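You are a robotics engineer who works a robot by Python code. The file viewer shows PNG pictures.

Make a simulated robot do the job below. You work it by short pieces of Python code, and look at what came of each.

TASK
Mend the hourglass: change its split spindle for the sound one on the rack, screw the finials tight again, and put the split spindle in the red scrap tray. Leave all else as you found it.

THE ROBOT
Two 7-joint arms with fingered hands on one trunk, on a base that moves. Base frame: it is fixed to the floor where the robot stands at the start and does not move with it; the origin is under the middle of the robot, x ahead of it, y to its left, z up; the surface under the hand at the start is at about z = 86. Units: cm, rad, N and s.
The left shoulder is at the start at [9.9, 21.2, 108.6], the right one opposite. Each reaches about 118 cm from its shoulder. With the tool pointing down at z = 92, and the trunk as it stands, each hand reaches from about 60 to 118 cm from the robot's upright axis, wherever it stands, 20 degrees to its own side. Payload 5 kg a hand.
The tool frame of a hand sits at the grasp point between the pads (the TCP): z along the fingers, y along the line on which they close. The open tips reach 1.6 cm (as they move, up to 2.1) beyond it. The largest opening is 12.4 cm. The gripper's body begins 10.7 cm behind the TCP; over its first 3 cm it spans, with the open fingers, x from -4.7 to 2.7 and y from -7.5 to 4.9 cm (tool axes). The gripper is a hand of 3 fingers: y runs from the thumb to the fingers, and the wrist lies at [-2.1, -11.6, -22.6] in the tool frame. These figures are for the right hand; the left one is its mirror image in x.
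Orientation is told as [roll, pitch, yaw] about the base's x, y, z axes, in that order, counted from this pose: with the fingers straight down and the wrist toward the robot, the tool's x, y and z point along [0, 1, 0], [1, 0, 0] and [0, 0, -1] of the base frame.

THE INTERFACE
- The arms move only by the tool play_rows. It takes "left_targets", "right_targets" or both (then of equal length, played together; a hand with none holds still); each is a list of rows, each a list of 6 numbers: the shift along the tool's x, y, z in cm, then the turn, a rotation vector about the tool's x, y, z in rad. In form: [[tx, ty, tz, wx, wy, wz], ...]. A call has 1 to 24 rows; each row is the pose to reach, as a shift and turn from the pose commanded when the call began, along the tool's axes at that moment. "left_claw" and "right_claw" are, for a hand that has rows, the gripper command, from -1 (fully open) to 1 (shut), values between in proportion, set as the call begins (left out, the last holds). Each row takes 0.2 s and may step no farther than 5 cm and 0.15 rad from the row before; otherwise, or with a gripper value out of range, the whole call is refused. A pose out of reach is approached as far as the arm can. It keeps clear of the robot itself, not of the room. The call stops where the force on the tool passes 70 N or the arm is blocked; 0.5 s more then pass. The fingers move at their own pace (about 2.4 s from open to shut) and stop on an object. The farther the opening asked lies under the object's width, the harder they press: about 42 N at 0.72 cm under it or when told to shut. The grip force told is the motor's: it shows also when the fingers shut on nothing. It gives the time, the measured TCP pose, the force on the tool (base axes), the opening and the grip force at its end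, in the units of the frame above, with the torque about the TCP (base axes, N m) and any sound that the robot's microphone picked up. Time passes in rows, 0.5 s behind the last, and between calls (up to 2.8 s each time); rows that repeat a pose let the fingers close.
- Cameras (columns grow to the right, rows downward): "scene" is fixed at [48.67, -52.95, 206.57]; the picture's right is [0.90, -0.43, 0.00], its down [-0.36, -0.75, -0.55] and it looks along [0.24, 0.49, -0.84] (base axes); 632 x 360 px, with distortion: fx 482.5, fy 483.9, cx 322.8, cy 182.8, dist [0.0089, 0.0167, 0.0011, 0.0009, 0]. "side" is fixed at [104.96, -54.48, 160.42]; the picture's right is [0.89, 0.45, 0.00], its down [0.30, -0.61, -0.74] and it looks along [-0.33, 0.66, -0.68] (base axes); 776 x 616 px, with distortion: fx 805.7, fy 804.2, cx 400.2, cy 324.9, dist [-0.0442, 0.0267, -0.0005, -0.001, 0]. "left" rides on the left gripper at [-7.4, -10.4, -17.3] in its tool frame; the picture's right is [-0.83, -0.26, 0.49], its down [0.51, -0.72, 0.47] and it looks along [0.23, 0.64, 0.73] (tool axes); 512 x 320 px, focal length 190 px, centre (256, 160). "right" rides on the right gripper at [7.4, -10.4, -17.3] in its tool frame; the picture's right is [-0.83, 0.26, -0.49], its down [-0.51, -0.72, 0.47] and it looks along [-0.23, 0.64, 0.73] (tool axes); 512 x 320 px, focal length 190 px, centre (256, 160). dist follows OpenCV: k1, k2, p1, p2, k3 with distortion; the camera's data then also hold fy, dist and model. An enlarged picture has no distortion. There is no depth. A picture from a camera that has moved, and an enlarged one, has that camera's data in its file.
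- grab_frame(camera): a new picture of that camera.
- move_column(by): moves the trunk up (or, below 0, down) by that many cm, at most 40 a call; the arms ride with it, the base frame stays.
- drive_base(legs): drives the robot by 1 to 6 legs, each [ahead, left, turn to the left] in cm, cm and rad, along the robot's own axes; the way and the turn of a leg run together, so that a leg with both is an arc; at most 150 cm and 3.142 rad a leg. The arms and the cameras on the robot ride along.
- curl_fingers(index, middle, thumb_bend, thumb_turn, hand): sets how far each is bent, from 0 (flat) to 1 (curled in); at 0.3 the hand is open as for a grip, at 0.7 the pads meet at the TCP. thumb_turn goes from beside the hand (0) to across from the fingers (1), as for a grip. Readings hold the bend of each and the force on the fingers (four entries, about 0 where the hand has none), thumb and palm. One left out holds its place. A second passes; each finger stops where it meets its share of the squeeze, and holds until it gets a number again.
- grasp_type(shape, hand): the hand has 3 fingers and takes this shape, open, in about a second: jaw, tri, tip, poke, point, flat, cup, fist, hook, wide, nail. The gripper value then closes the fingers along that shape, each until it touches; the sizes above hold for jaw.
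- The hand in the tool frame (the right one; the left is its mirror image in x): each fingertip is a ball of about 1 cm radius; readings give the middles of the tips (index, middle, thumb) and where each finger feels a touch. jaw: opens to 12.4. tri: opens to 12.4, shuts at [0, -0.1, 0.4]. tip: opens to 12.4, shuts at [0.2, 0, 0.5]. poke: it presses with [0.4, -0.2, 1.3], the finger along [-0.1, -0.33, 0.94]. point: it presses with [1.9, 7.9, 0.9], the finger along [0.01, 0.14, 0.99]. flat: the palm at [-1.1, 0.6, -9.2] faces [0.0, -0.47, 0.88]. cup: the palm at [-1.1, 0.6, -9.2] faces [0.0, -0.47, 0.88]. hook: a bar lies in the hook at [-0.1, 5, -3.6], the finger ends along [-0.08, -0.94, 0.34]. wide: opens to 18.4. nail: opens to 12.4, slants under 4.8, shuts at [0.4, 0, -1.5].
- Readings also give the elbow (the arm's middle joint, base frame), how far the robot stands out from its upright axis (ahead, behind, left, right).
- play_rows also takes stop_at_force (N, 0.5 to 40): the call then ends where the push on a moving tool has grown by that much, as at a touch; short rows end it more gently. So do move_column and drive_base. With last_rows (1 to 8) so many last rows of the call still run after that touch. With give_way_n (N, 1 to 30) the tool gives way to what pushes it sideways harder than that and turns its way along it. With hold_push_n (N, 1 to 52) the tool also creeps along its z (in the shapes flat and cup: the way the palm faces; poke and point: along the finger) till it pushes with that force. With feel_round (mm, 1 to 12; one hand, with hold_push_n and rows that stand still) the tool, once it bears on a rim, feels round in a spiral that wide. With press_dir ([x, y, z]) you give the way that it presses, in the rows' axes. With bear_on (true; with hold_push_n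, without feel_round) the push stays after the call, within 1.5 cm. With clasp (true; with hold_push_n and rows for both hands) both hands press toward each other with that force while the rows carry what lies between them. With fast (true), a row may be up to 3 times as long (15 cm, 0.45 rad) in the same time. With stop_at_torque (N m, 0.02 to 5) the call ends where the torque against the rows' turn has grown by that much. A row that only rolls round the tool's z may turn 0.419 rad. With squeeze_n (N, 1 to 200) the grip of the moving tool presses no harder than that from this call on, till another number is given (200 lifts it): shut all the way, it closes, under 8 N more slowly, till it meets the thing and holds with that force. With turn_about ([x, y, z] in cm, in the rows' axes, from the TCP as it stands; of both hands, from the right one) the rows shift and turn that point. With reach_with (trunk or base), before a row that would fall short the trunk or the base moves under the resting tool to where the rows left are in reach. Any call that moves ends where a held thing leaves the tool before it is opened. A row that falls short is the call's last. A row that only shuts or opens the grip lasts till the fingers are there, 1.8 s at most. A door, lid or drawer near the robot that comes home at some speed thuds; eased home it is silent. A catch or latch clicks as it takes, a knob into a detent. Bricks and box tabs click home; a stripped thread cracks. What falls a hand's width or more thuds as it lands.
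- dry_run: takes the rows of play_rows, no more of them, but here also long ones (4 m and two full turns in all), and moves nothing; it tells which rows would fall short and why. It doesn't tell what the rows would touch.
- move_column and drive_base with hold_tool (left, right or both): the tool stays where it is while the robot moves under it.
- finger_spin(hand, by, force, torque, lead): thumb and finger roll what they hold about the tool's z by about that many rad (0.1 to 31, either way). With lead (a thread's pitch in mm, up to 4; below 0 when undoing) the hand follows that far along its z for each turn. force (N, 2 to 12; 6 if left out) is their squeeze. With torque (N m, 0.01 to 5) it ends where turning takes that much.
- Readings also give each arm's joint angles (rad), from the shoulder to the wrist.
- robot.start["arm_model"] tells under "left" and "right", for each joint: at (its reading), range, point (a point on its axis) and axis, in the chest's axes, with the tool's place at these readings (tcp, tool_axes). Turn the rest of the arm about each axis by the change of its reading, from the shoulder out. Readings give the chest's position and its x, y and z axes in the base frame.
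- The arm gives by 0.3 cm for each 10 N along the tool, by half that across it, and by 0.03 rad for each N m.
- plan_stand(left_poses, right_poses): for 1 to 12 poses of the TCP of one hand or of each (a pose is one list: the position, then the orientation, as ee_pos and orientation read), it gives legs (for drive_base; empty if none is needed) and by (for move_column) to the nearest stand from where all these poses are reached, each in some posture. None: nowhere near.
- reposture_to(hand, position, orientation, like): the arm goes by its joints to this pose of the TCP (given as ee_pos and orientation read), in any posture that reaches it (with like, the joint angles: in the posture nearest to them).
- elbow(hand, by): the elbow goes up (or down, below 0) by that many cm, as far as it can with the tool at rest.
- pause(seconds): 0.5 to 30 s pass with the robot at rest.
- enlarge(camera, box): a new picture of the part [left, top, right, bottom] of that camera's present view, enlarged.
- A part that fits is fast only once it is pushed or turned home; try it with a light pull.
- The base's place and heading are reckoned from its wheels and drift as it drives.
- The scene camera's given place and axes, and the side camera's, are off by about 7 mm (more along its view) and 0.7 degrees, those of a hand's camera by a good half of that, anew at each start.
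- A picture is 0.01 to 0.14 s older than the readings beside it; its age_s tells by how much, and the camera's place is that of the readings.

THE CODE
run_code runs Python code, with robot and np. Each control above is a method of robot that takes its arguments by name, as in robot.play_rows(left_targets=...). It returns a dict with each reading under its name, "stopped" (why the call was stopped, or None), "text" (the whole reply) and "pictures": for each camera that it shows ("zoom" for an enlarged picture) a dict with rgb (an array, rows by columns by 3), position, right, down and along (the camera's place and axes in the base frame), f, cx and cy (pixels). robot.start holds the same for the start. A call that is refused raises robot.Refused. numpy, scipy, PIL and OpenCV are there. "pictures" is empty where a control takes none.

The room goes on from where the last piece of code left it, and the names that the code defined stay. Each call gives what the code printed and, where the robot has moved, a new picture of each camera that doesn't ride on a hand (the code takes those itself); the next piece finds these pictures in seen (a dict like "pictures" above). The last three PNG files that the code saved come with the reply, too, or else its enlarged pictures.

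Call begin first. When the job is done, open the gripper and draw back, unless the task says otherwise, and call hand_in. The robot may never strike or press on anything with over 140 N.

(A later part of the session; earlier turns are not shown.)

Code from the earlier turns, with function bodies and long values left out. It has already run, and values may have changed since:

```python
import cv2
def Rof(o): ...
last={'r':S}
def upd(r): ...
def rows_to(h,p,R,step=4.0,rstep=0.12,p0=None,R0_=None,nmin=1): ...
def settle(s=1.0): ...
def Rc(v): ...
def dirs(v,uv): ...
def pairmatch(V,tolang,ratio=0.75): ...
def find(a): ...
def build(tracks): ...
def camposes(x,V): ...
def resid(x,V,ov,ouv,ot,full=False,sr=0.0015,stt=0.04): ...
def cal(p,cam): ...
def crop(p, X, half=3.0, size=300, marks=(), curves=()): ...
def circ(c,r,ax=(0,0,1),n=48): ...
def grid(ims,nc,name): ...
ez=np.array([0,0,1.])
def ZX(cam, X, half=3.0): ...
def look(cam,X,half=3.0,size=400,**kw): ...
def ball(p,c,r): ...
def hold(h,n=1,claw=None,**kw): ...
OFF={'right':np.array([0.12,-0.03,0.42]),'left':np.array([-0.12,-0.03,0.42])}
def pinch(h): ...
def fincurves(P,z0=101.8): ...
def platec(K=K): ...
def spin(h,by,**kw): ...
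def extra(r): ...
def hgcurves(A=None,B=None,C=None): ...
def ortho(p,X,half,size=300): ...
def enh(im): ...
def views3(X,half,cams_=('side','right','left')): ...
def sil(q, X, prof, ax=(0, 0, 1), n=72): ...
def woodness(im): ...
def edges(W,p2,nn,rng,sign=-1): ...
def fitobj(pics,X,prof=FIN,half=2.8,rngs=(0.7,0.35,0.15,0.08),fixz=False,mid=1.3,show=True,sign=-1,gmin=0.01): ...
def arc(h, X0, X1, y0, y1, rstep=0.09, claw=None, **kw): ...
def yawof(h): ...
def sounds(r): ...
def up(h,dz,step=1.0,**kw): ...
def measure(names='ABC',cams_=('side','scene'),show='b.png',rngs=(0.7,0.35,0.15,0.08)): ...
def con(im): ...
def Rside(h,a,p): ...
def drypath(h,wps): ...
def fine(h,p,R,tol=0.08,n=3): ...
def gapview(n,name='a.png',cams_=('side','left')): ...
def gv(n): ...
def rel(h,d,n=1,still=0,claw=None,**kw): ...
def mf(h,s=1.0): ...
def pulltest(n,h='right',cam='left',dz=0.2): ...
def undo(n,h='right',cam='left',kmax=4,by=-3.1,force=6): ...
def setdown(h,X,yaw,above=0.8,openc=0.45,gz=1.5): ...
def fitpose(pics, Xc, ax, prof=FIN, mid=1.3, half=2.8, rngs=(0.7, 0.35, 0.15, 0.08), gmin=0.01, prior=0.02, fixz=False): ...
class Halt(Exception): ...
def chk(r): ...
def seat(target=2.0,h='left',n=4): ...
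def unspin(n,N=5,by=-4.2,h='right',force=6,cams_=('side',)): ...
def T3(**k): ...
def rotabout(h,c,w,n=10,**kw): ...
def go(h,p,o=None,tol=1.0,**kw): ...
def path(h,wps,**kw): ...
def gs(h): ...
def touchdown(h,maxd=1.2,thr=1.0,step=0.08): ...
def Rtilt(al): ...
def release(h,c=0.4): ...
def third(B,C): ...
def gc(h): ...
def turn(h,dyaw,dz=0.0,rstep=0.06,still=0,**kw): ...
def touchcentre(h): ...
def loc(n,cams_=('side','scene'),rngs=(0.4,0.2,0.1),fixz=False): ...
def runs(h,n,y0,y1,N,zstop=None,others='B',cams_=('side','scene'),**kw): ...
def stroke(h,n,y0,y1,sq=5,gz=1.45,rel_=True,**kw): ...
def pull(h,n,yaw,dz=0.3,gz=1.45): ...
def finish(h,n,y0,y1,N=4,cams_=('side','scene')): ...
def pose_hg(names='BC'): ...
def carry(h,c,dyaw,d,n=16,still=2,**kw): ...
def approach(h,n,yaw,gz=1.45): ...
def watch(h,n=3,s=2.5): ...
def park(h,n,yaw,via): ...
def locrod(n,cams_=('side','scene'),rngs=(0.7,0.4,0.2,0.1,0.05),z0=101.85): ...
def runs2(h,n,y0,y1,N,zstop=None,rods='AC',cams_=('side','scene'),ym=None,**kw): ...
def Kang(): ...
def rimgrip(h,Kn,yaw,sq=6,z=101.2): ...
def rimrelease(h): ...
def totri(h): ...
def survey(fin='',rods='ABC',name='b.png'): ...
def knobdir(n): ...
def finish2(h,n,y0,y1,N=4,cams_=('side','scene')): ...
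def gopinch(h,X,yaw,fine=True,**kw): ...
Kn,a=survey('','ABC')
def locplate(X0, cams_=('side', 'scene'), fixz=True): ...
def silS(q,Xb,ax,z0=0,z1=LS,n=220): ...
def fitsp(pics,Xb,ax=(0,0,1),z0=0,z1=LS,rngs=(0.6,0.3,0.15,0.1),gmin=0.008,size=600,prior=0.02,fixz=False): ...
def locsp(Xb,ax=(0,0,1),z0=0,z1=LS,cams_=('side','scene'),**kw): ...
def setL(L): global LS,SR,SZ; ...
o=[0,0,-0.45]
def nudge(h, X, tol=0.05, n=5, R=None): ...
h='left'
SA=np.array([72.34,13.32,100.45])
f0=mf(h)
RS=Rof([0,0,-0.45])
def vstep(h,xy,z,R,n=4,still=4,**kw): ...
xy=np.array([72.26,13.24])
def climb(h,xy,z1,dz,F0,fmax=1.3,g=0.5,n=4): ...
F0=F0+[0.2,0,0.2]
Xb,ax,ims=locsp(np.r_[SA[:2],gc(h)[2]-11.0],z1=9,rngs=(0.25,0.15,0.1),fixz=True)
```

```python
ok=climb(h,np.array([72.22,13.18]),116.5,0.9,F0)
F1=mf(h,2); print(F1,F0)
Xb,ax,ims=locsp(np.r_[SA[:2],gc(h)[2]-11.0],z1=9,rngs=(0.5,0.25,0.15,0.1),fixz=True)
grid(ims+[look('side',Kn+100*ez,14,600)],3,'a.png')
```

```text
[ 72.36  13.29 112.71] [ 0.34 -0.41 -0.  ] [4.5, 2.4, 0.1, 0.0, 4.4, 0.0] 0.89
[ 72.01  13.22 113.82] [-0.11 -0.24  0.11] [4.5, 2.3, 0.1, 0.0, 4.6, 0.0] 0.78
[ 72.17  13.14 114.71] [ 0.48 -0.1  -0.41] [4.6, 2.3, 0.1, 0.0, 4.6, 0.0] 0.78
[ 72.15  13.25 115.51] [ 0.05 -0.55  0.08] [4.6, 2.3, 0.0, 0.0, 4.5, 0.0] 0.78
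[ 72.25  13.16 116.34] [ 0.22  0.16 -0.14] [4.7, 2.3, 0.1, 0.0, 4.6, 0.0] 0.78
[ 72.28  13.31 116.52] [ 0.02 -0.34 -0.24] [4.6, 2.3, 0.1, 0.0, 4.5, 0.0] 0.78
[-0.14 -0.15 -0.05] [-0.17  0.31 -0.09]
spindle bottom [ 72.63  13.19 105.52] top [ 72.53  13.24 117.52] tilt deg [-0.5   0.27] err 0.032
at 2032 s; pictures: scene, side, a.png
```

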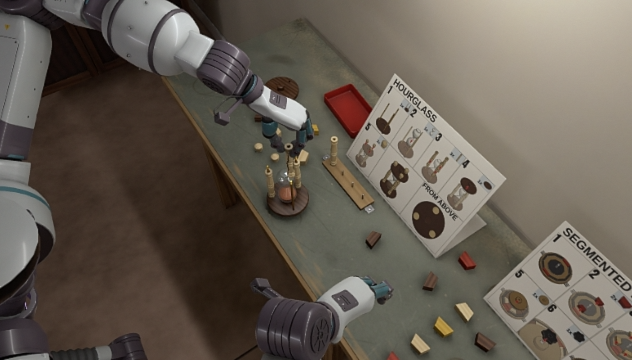

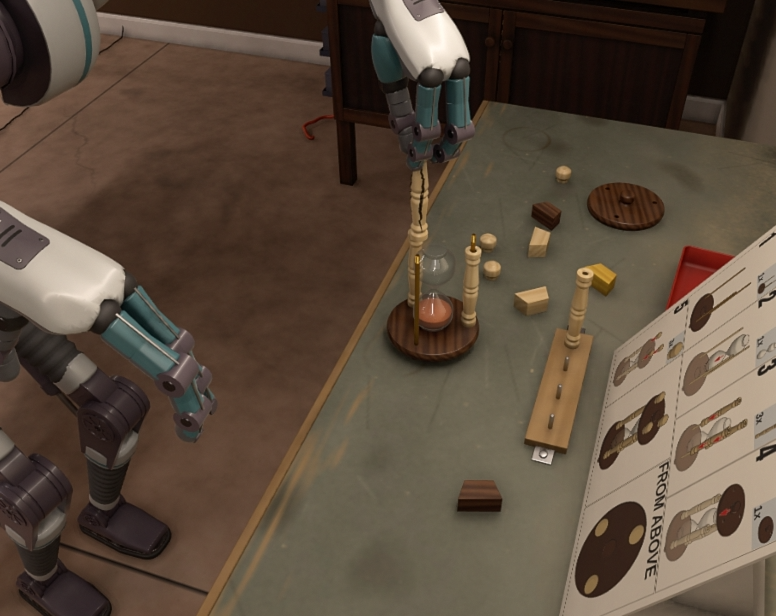

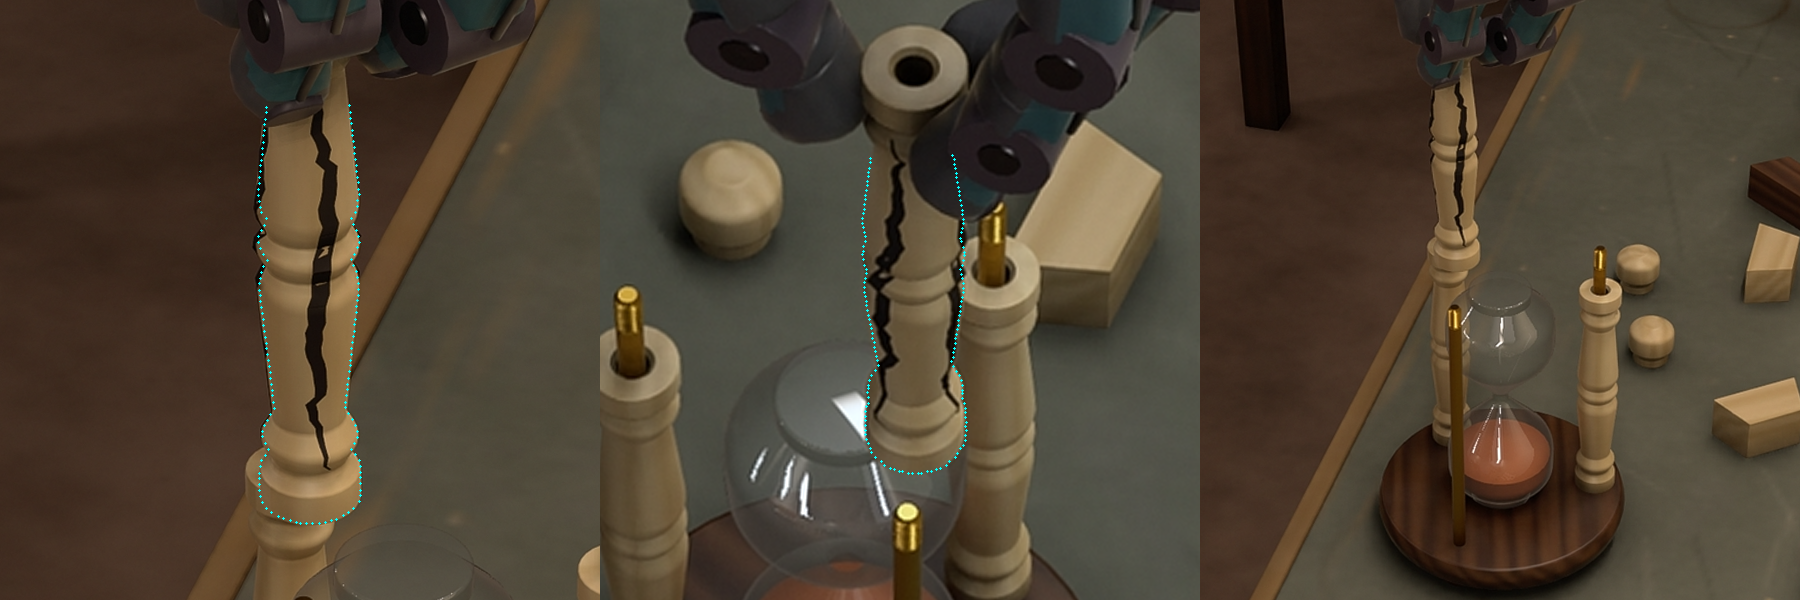

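```python
P2=np.array([91.6,13.56,89.48])
PIN=[(0.0,0.25),(1.4,0.25),(1.6,0.14)]
X,e,imp=fitobj([ZX(c,P2-0.8*ez,1.6) for c in ('side','scene')],P2-1.6*ez,PIN,half=1.5,rngs=(0.2,0.1,0.06),mid=0.8,sign=0); print(X,e)
go(h,[80,11,116.9],o,step=1.5); go(h,np.r_[P2[:2],112]+[-0.25,0,0],o,step=1.5)
chk(gopinch(h,np.r_[P2[:2],102.7]+[-0.25,0.05,0],-0.45,step=1.2))
print(gc(h)); gs(h)
Xb,ax,ims=locsp(np.r_[P2[:2],gc(h)[2]-11.0],z1=9,rngs=(0.4,0.25,0.15,0.1),fixz=True)
def axview(Xb,ax,X,half=3,size=600,cams_=('side','scene'),marks=()):
    return [look(c,X,half,size,curves=[np.array([Xb+t*ax for t in (-4,6)])],marks=[Xb]+list(marks)) for c in cams_]
grid(ims+[cv2.resize(np.vstack(imp),(300,600))],3,'b.png')
grid(axview(Xb,ax,P2+1*ez,3.5,600,('side','scene','left'),[P2]),3,'a.png')
```

```text
[91.62 13.53 87.48] 0.0236429052977945
[ 91.38  13.47 102.79]
  grip 0.78 [[-1.27, 1.2, 0.5], [1.28, 1.4, 0.52], [0.06, -1.63, 0.41]] [3.6, 2.0, 0.0, 0.0, 4.7, 0.0]
spindle bottom [91.23 13.76 91.8 ] top [ 91.96  14.18 103.77] tilt deg [3.44 1.99] err 0.033
at 2042 s; pictures: scene, side, b.png, a.png
```

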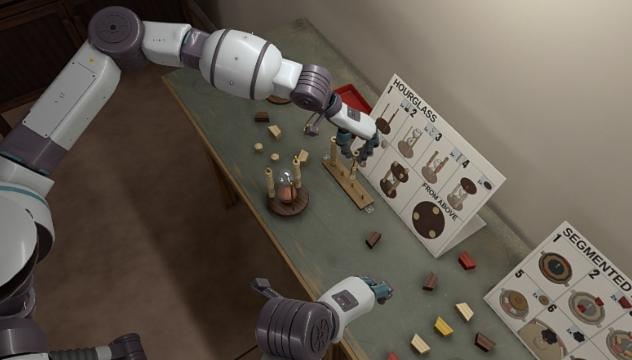

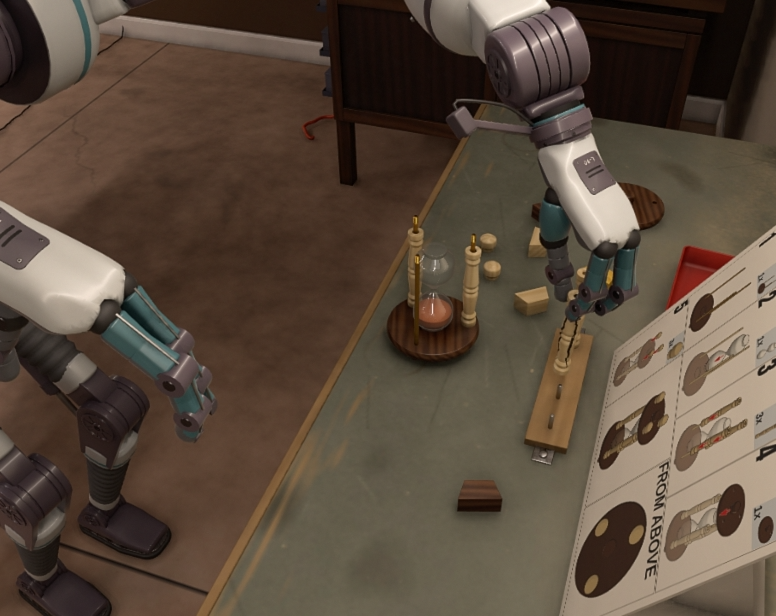

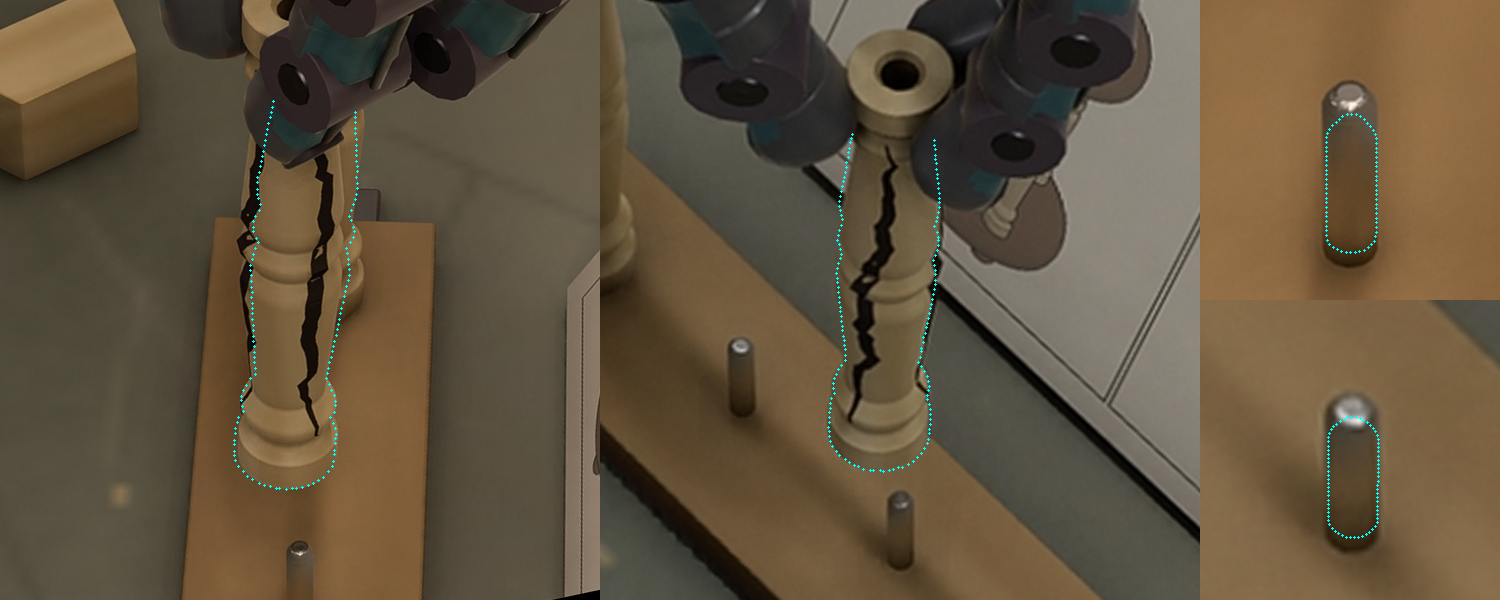

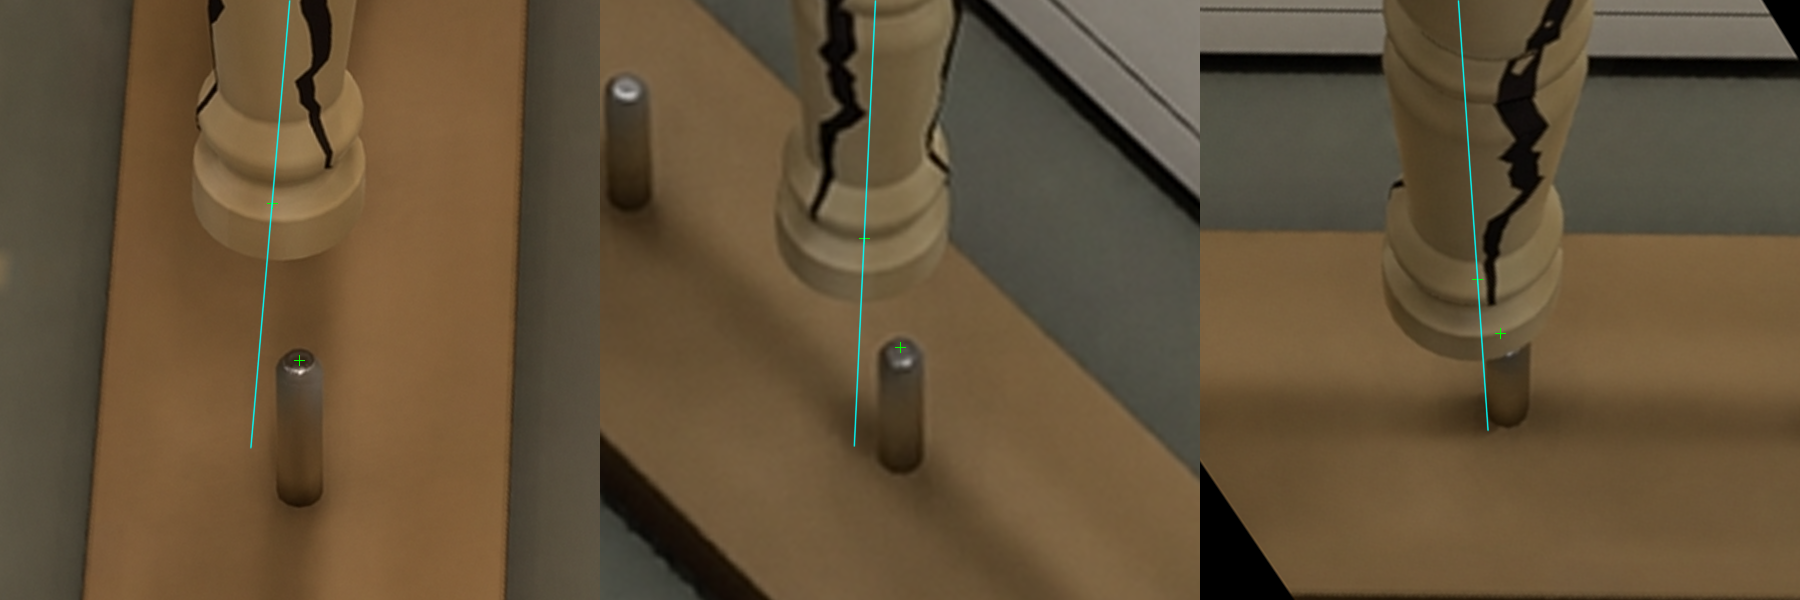

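```python
c=gc(h); print(nudge(h,c+[0.32,-0.32,-0.6]))
c=gc(h); print(c)
def plumb(X,half=2.5,size=600,cams_=('side','scene','left'),dz=1.0,r=1.0,zs=()):
    X=np.array(X,float)
    return [look(c,X+dz*ez,half,size,curves=[np.array([X+t*ez for t in (-3,8)])]+[circ(np.r_[X[:2],z],r,ez,72) for z in zs],marks=[X]) for c in cams_]
grid(plumb(P2,zs=[c[2]-11.0]),3,'a.png')
```

```text
[-0.03  0.   -0.03]
[ 91.73  13.15 102.22]
at 2046 s; pictures: scene, side, a.png
```

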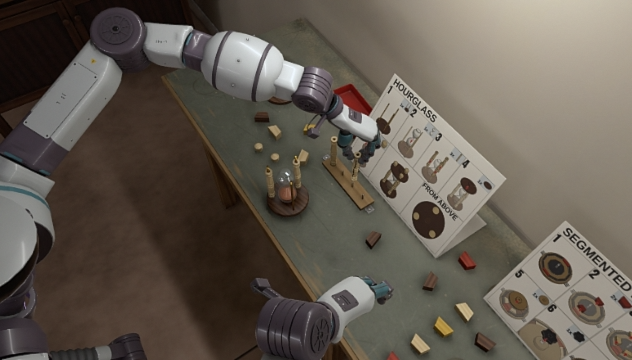

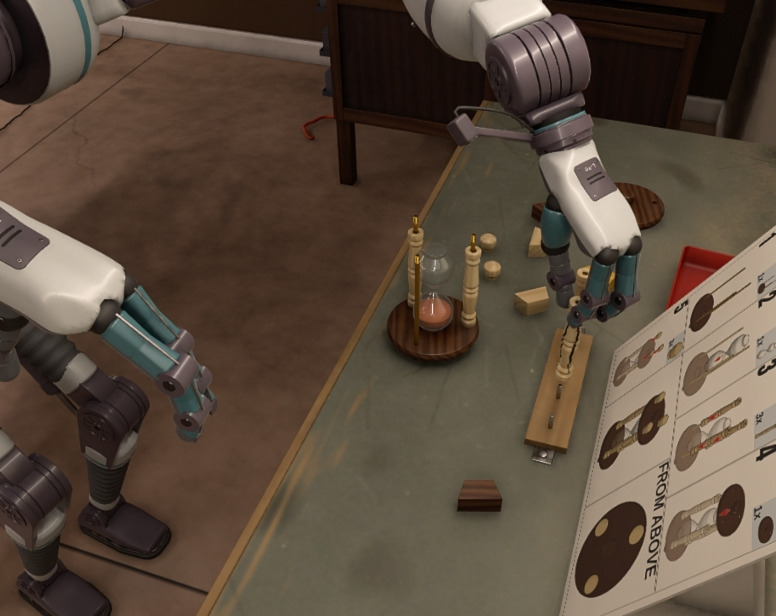

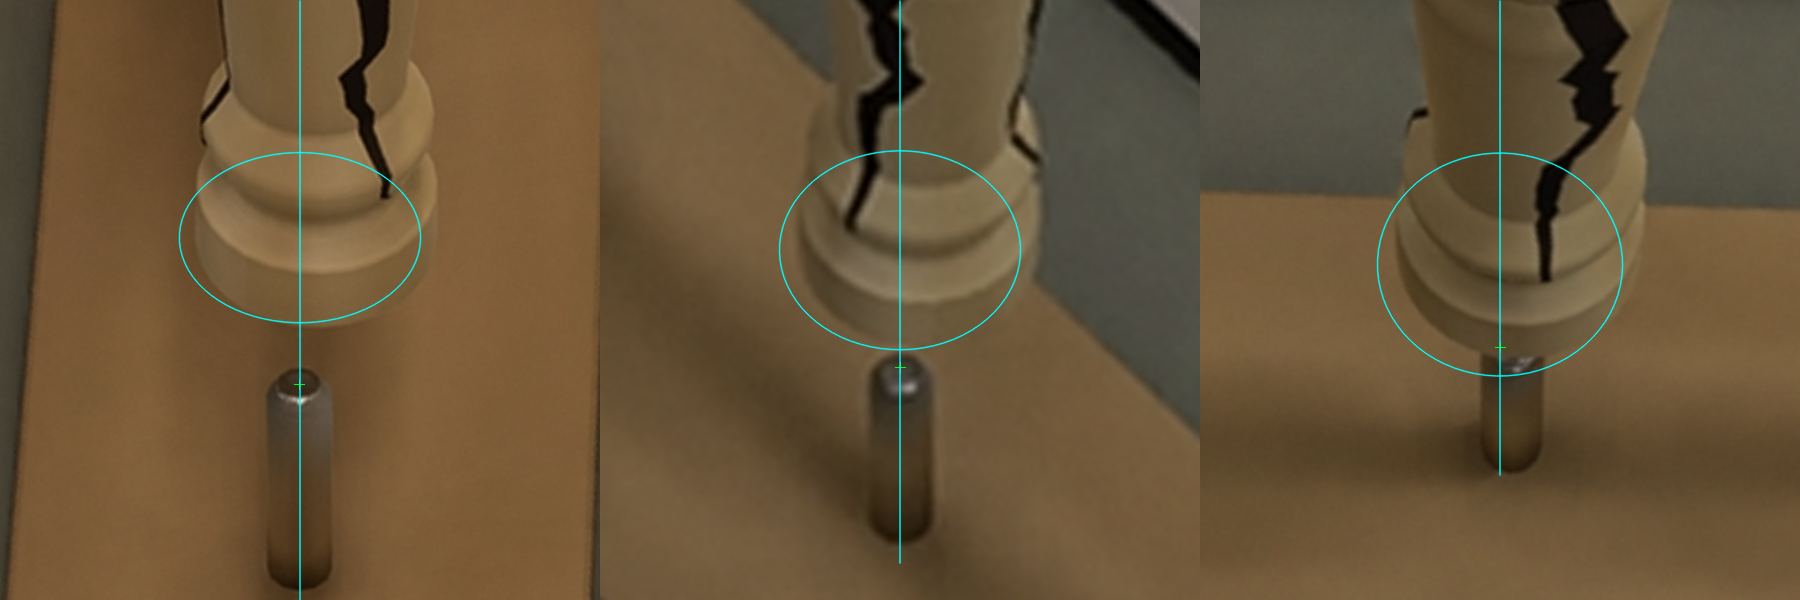

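```python
xy=gc(h)[:2]+[-0.14,0.04]
print(nudge(h,np.r_[xy,100.8])); im1=plumb(P2,zs=[gc(h)[2]-11.0])
F0=mf(h,1.5)
ok=climb(h,xy,99.6,0.3,F0,fmax=1.0,g=0.7,n=2)
grid(im1+plumb(P2,zs=[gc(h)[2]-11.0]),3,'a.png')
```

```text
[-0.06 -0.02  0.03]
[ 91.71  13.22 100.43] [-0.06  0.39  0.18] [3.6, 2.0, 0.1, 0.1, 4.7, 0.1] 0.78
[ 91.6   13.16 100.18] [-0.12  0.48  0.1 ] [3.5, 2.1, 0.0, 0.0, 4.7, 0.0] 0.78
[91.53 13.2  99.82] [ 0.18 -0.02  0.2 ] [3.6, 2.1, 0.0, 0.0, 4.7, 0.0] 0.78
[91.55 13.31 99.81] [-0.12  0.37 -0.12] [3.6, 2.1, 0.0, 0.1, 4.7, 0.0] 0.78
[91.55 13.22 99.44] [-0.19 -0.08  0.12] [3.6, 2.1, 0.0, 0.0, 4.7, 0.0] 0.78
[91.66 13.2  99.55] [-0.17  0.33  0.23] [3.6, 2.1, 0.0, 0.0, 4.7, 0.0] 0.78
at 2060 s; pictures: scene, side, a.png
```

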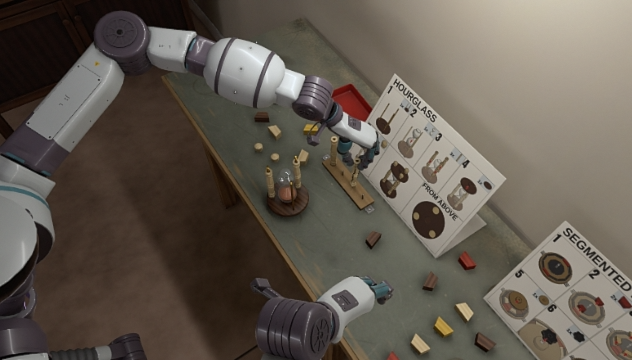

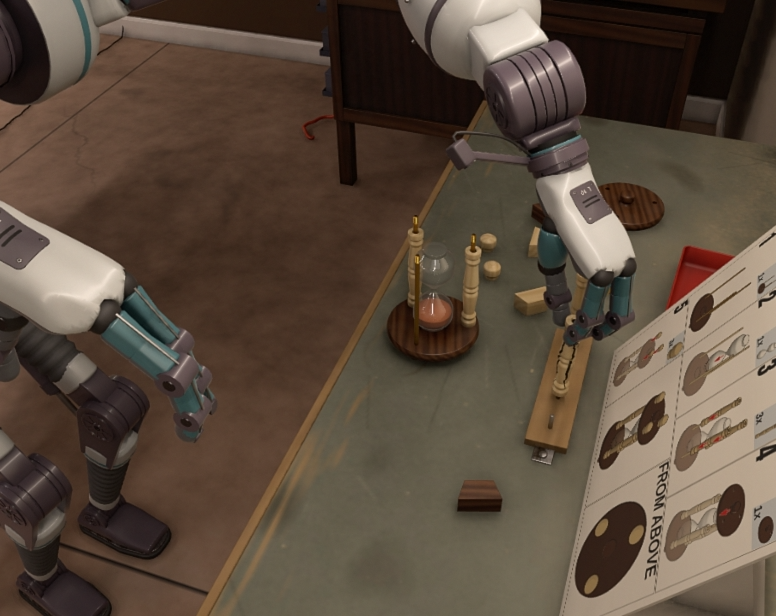

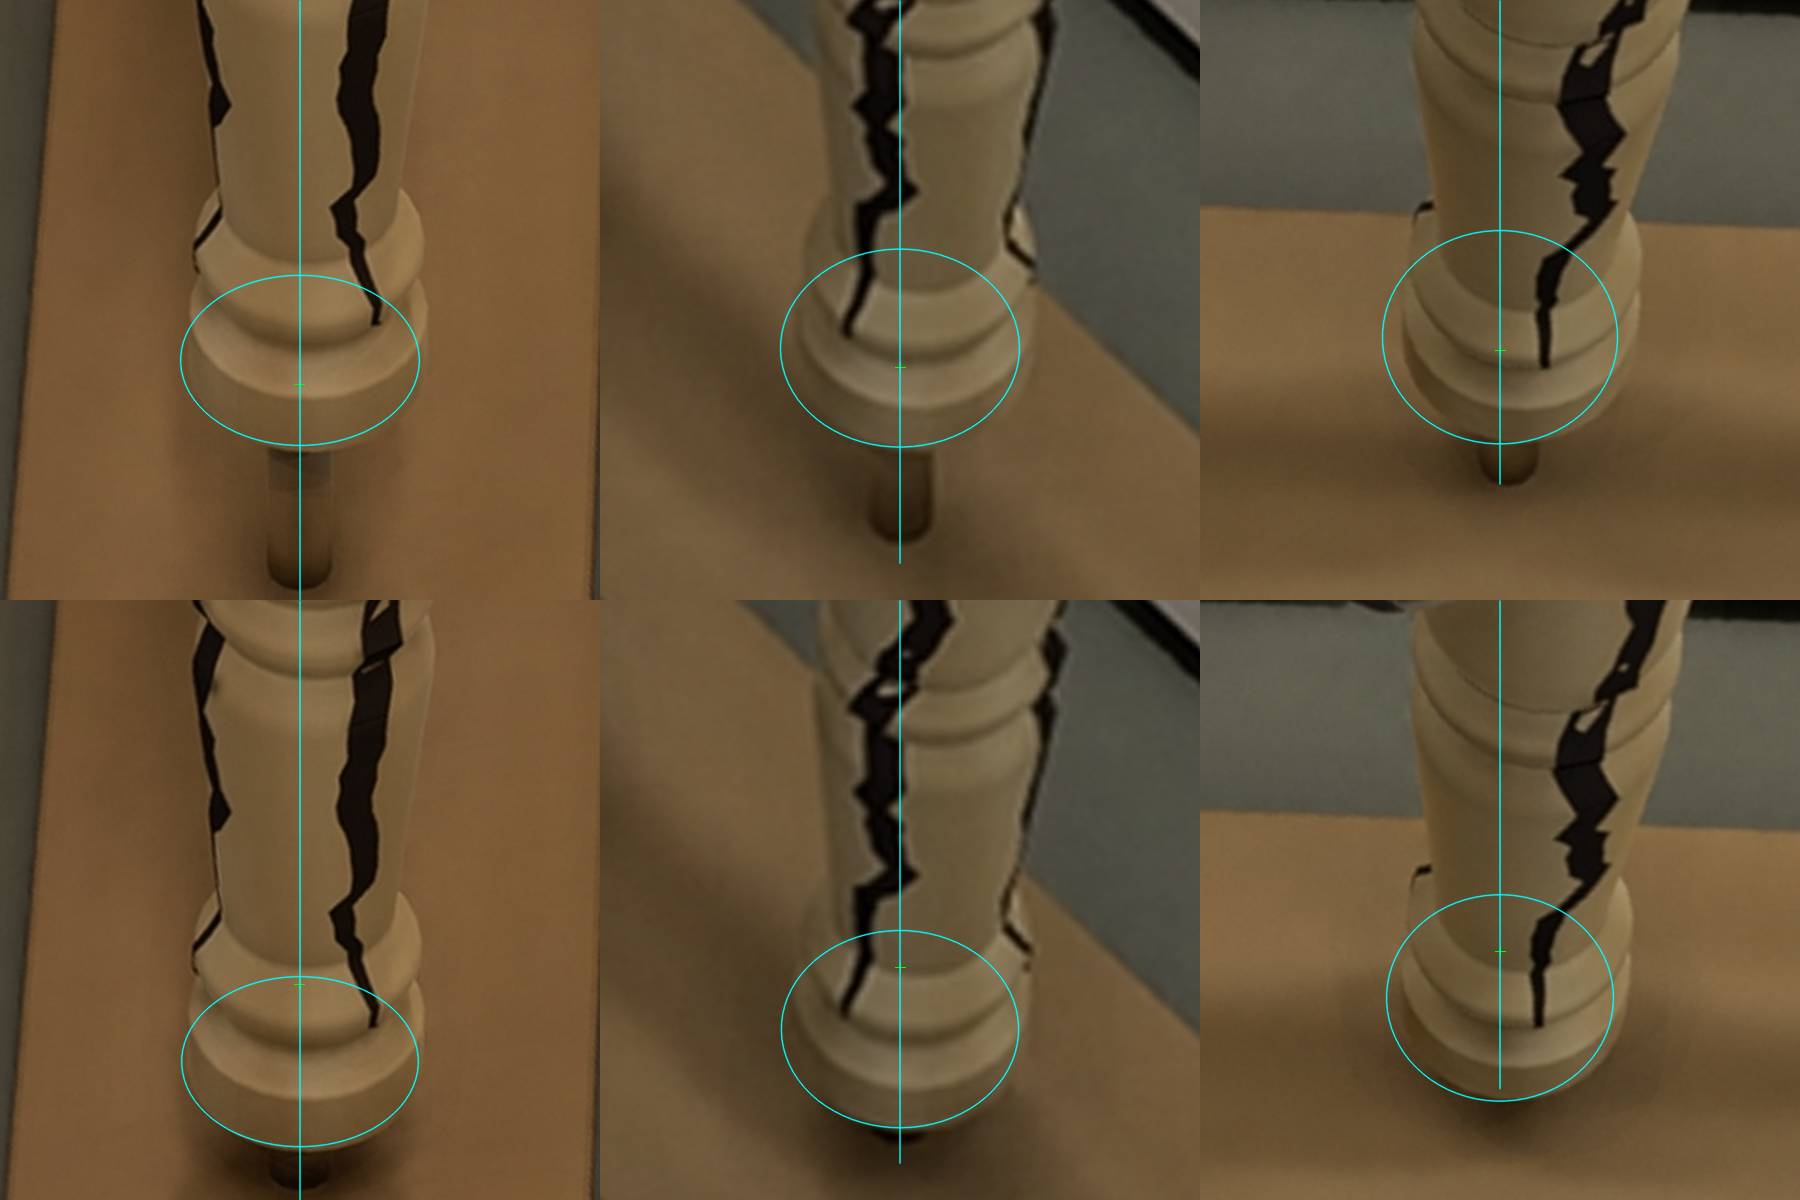

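```python
xy=P2[:2]+[-0.22,0.1]
ok=climb(h,xy,98.55,0.5,F0,fmax=1.2,g=0.8,n=3)
touchdown(h,0.6,1.0,0.1)
rel(h,[0,0,0.05],1,2); release(h,0.45); gs(h)
up(h,3,step=0.8); up(h,6,step=2)
SP2,ax,ims=locsp(np.r_[P2[:2],87.3],rngs=(0.25,0.15,0.1),fixz=True)
ST=np.array([90.19,23.36,99.3]); HB=np.array([-0.22,0.12,0])
go(h,ST+HB+7*ez,o,step=2)
chk(gopinch(h,ST+HB+2.5*ez,-0.45,step=1.5)); chk(gopinch(h,ST+HB-1.05*ez,-0.45,step=0.6,stop_at_force=2.5)); print(nudge(h,ST+HB-1.05*ez))
f0=mf(h); hold(h,8,1.0,squeeze_n=4); watch(h,2,2.0); print(mf(h)-f0,gc(h))
grid([look(c,ST-1*ez,4.5,600) for c in ('side','scene','left')],3,'a.png')
```

```text
[91.52 13.47 99.27] [0.16 0.16 0.08] [3.6, 2.1, 0.0, 0.0, 4.7, 0.0] 0.78
[91.31 13.51 98.69] [-0.06  0.15  0.06] [3.7, 2.1, 0.1, 0.1, 4.8, 0.0] 0.78
[91.43 13.74 98.57] [0.18 0.32 0.14] [3.8, 2.1, 0.0, 0.0, 4.8, 0.0] 0.78
touchdown after 0.3 [-0.08 -0.1   2.44] [91.24 13.73 98.62]
  grip 3.3 [[-1.16, 2.69, 0.45], [1.3, 2.73, 0.55], [0.06, -2.81, 0.4]] [0.1, 0.0, 0.0, 0.0, 0.0, 0.1]
spindle bottom [91.61 13.7  87.3 ] top [91.53 13.49 99.3 ] tilt deg [-0.34 -1.  ] err 0.026
[ 0.07 -0.22 -0.09]
  w 1.14 [[-1.21, 1.75, 0.45], [1.36, 1.39, 0.51], [-0.02, -1.38, 0.29]] [[-0.73, 1.21, 0.42], [0.59, 0.96, 0.52], [0.03, -0.53, 0.37]] [1.8, 1.8, 0.0, 0.0, 3.2, 0.0] [-0.49  0.28]
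  w 1.14 [[-1.21, 1.75, 0.45], [1.36, 1.39, 0.51], [-0.02, -1.38, 0.29]] [[-0.66, 1.22, 0.45], [0.58, 0.93, 0.55], [-0.03, -0.56, 0.4]] [1.8, 1.8, 0.0, 0.0, 3.1, 0.1] [-0.54  0.27]
[0.01 0.03 0.81] [90.02 23.54 98.15]
at 2101 s; pictures: scene, side, a.png
```

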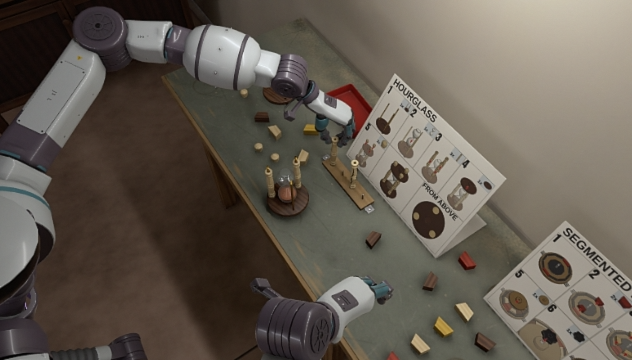

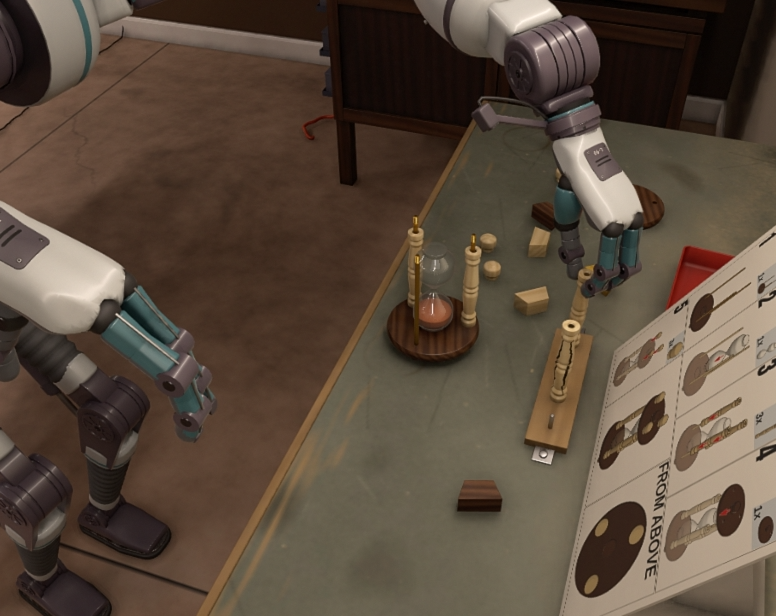

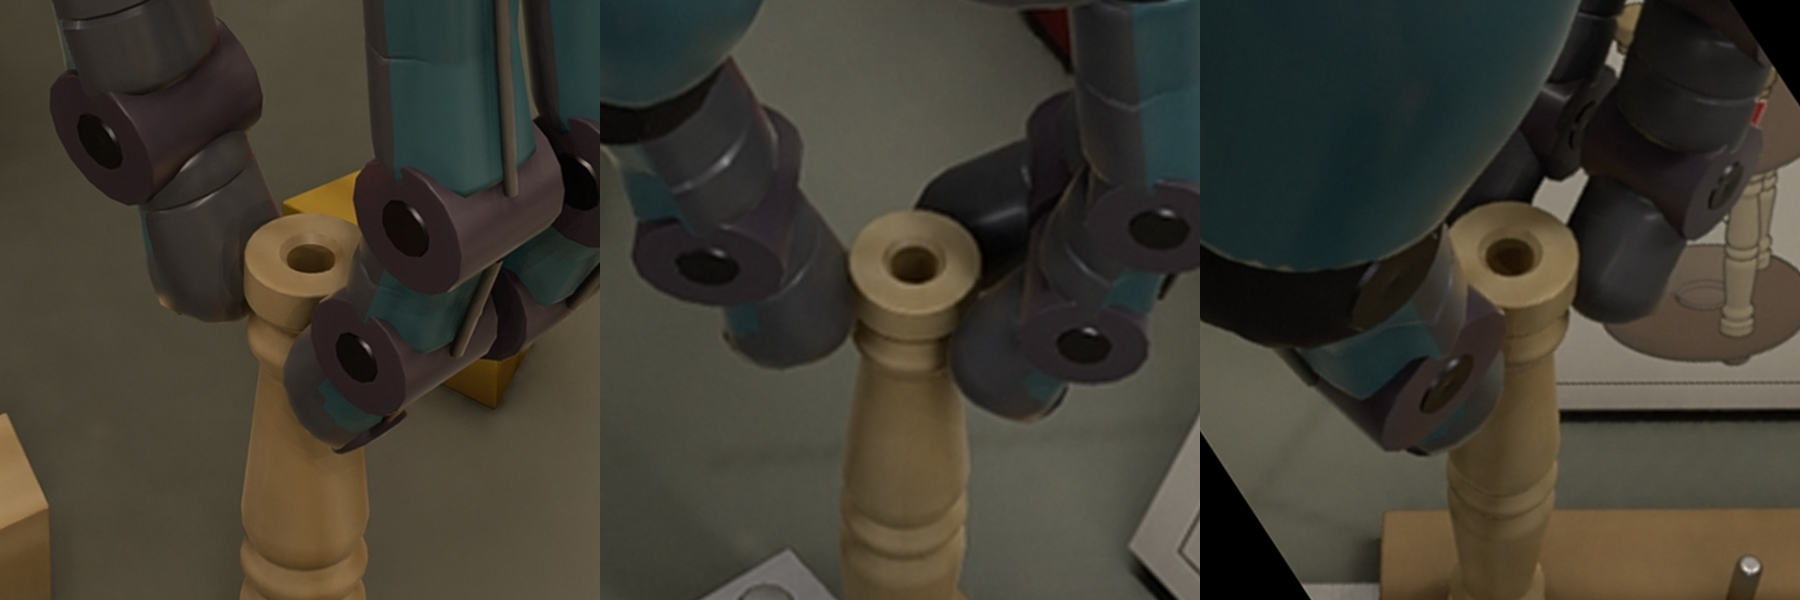

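```python
release(h,0.45)
print(nudge(h,[90.12,23.42,98.27],n=6)); settle(1); print(gc(h))
f0=mf(h); hold(h,8,1.0,squeeze_n=4.5); watch(h,2,2.0); print(mf(h)-f0,gc(h))
Xb,ax,ims=locsp(ST-12*ez,z0=3,z1=9,rngs=(0.25,0.15,0.1),fixz=True,cams_=('left','scene'))
grid([look(c,ST-1*ez,4.5,600) for c in ('side','scene','left')]+ims,3,'a.png')
```

```text
[ 0.01 -0.02  0.02]
[90.11 23.43 98.25]
  w 1.09 [[-1.24, 1.62, 0.53], [1.2, 1.42, 0.51], [-0.01, -1.49, 0.39]] [[-0.72, 1.1, 0.37], [0.78, 0.81, 0.47], [-0.03, -0.57, 0.42]] [2.1, 2.9, 0.1, 0.1, 4.1, 0.0] [-0.19  0.34]
  w 1.0 [[-1.24, 1.62, 0.53], [1.2, 1.42, 0.51], [0.04, -1.57, 0.42]] [[-0.74, 1.06, 0.47], [0.63, 0.73, 0.53], [-0.02, -0.64, 0.4]] [1.9, 3.1, 0.0, 0.0, 4.0, 0.1] [-0.52  0.15]
[-0.04  0.22  0.1 ] [90.11 23.43 98.24]
spindle bottom [89.95 23.25 87.31] top [90.45 23.12 99.29] tilt deg [ 2.39 -0.62] err 0.022
at 2115 s; pictures: scene, side, a.png
```

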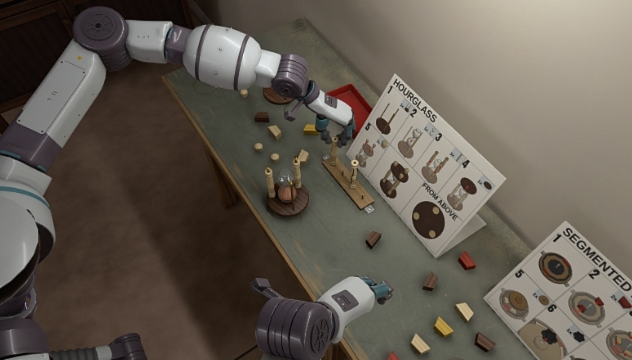

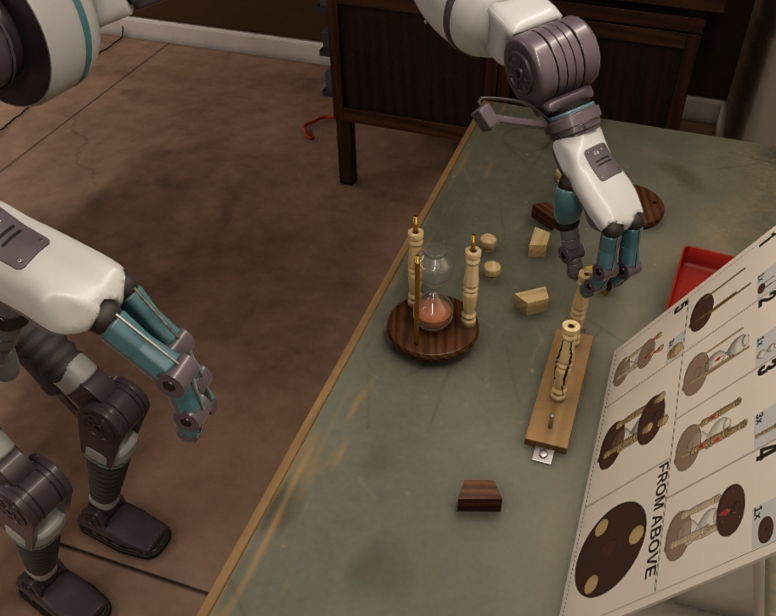

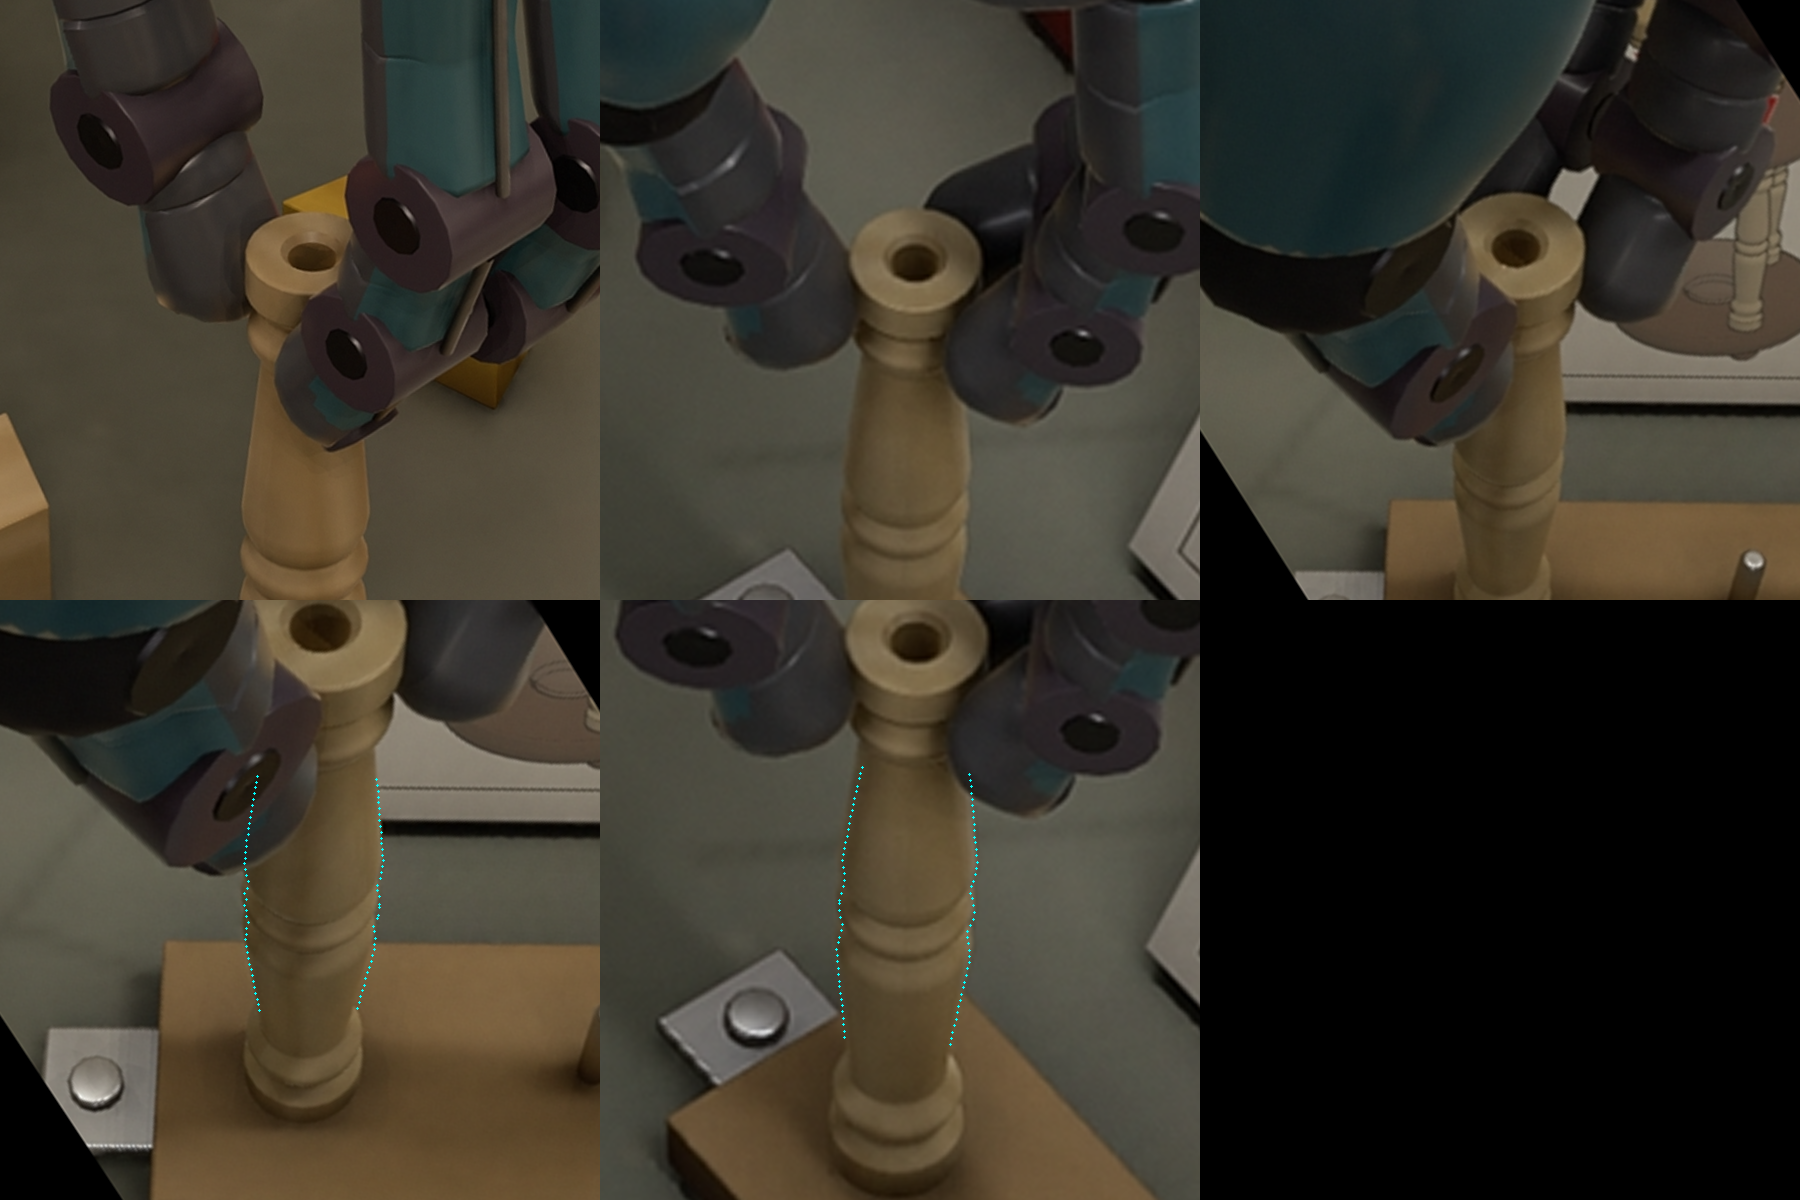

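```python
F0=mf(h,1.5)
ok=climb(h,gc(h)[:2]+[-0.15,0.08],102.0,0.8,F0,fmax=1.5,g=0.7)
up(h,14.6,step=1.2); go(h,[80,12,117.1],o,step=1.2); watch(h,3,3.0); print(gc(h),last['r']['left_orientation'])
Xb,ax,ims=locsp(gc(h)+[0.3,-0.1,-10.95],z1=9,rngs=(0.8,0.4,0.25,0.15,0.1),fixz=True)
Xb2,ax2,ims2=locsp(Xb,ax,z1=9,rngs=(0.25,0.15,0.1),cams_=('side','scene','left'))
grid(ims2,3,'a.png')
```

```text
[89.9  23.57 99.28] [-0.09 -0.17  0.05] [1.7, 3.2, 0.0, 0.0, 3.9, 0.1] 0.99
[ 90.    23.57 100.  ] [ 0.1  -0.36 -0.24] [1.8, 3.5, 0.0, 0.1, 4.2, 0.0] 0.92
[ 89.92  23.58 100.77] [-0.02 -0.31  0.  ] [1.7, 3.5, 0.0, 0.0, 4.2, 0.0] 1.03
[ 89.97  23.45 101.52] [ 0.05 -0.03 -0.2 ] [1.9, 3.5, 0.0, 0.0, 4.3, 0.0] 1.03
[ 90.13  23.52 101.97] [-0.3  -0.13 -0.05] [1.7, 3.6, 0.0, 0.0, 4.2, 0.0] 1.03
  w 1.03 [[-1.24, 1.62, 0.53], [1.17, 1.36, 0.53], [0.07, -1.5, 0.35]] [[-0.67, 1.0, 0.44], [0.74, 0.88, 0.57], [0.0, -0.6, 0.4]] [1.9, 3.4, 0.0, 0.0, 4.0, 0.0] [-0.1   0.28]
  w 1.03 [[-1.24, 1.62, 0.53], [1.17, 1.36, 0.53], [0.07, -1.5, 0.35]] [[-0.71, 1.03, 0.49], [0.71, 0.83, 0.48], [0.01, -0.57, 0.44]] [1.9, 3.5, 0.0, 0.0, 4.0, 0.0] [-0.29  0.26]
  w 1.03 [[-1.24, 1.62, 0.53], [1.17, 1.36, 0.53], [0.07, -1.5, 0.35]] [[-0.67, 1.04, 0.43], [0.7, 0.72, 0.53], [0.06, -0.61, 0.34]] [1.8, 3.5, 0.0, 0.0, 4.1, 0.0] [-0.48  0.14]
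[ 79.96  12.14 116.63] [-0.007, 0.002, -0.457]
spindle bottom [ 79.69  11.76 105.69] top [ 80.31  11.74 117.67] tilt deg [ 2.96 -0.08] err 0.021
spindle bottom [ 79.7   11.77 105.66] top [ 80.35  11.81 117.64] tilt deg [3.1  0.18] err 0.023
at 2140 s; pictures: scene, side, a.png
```

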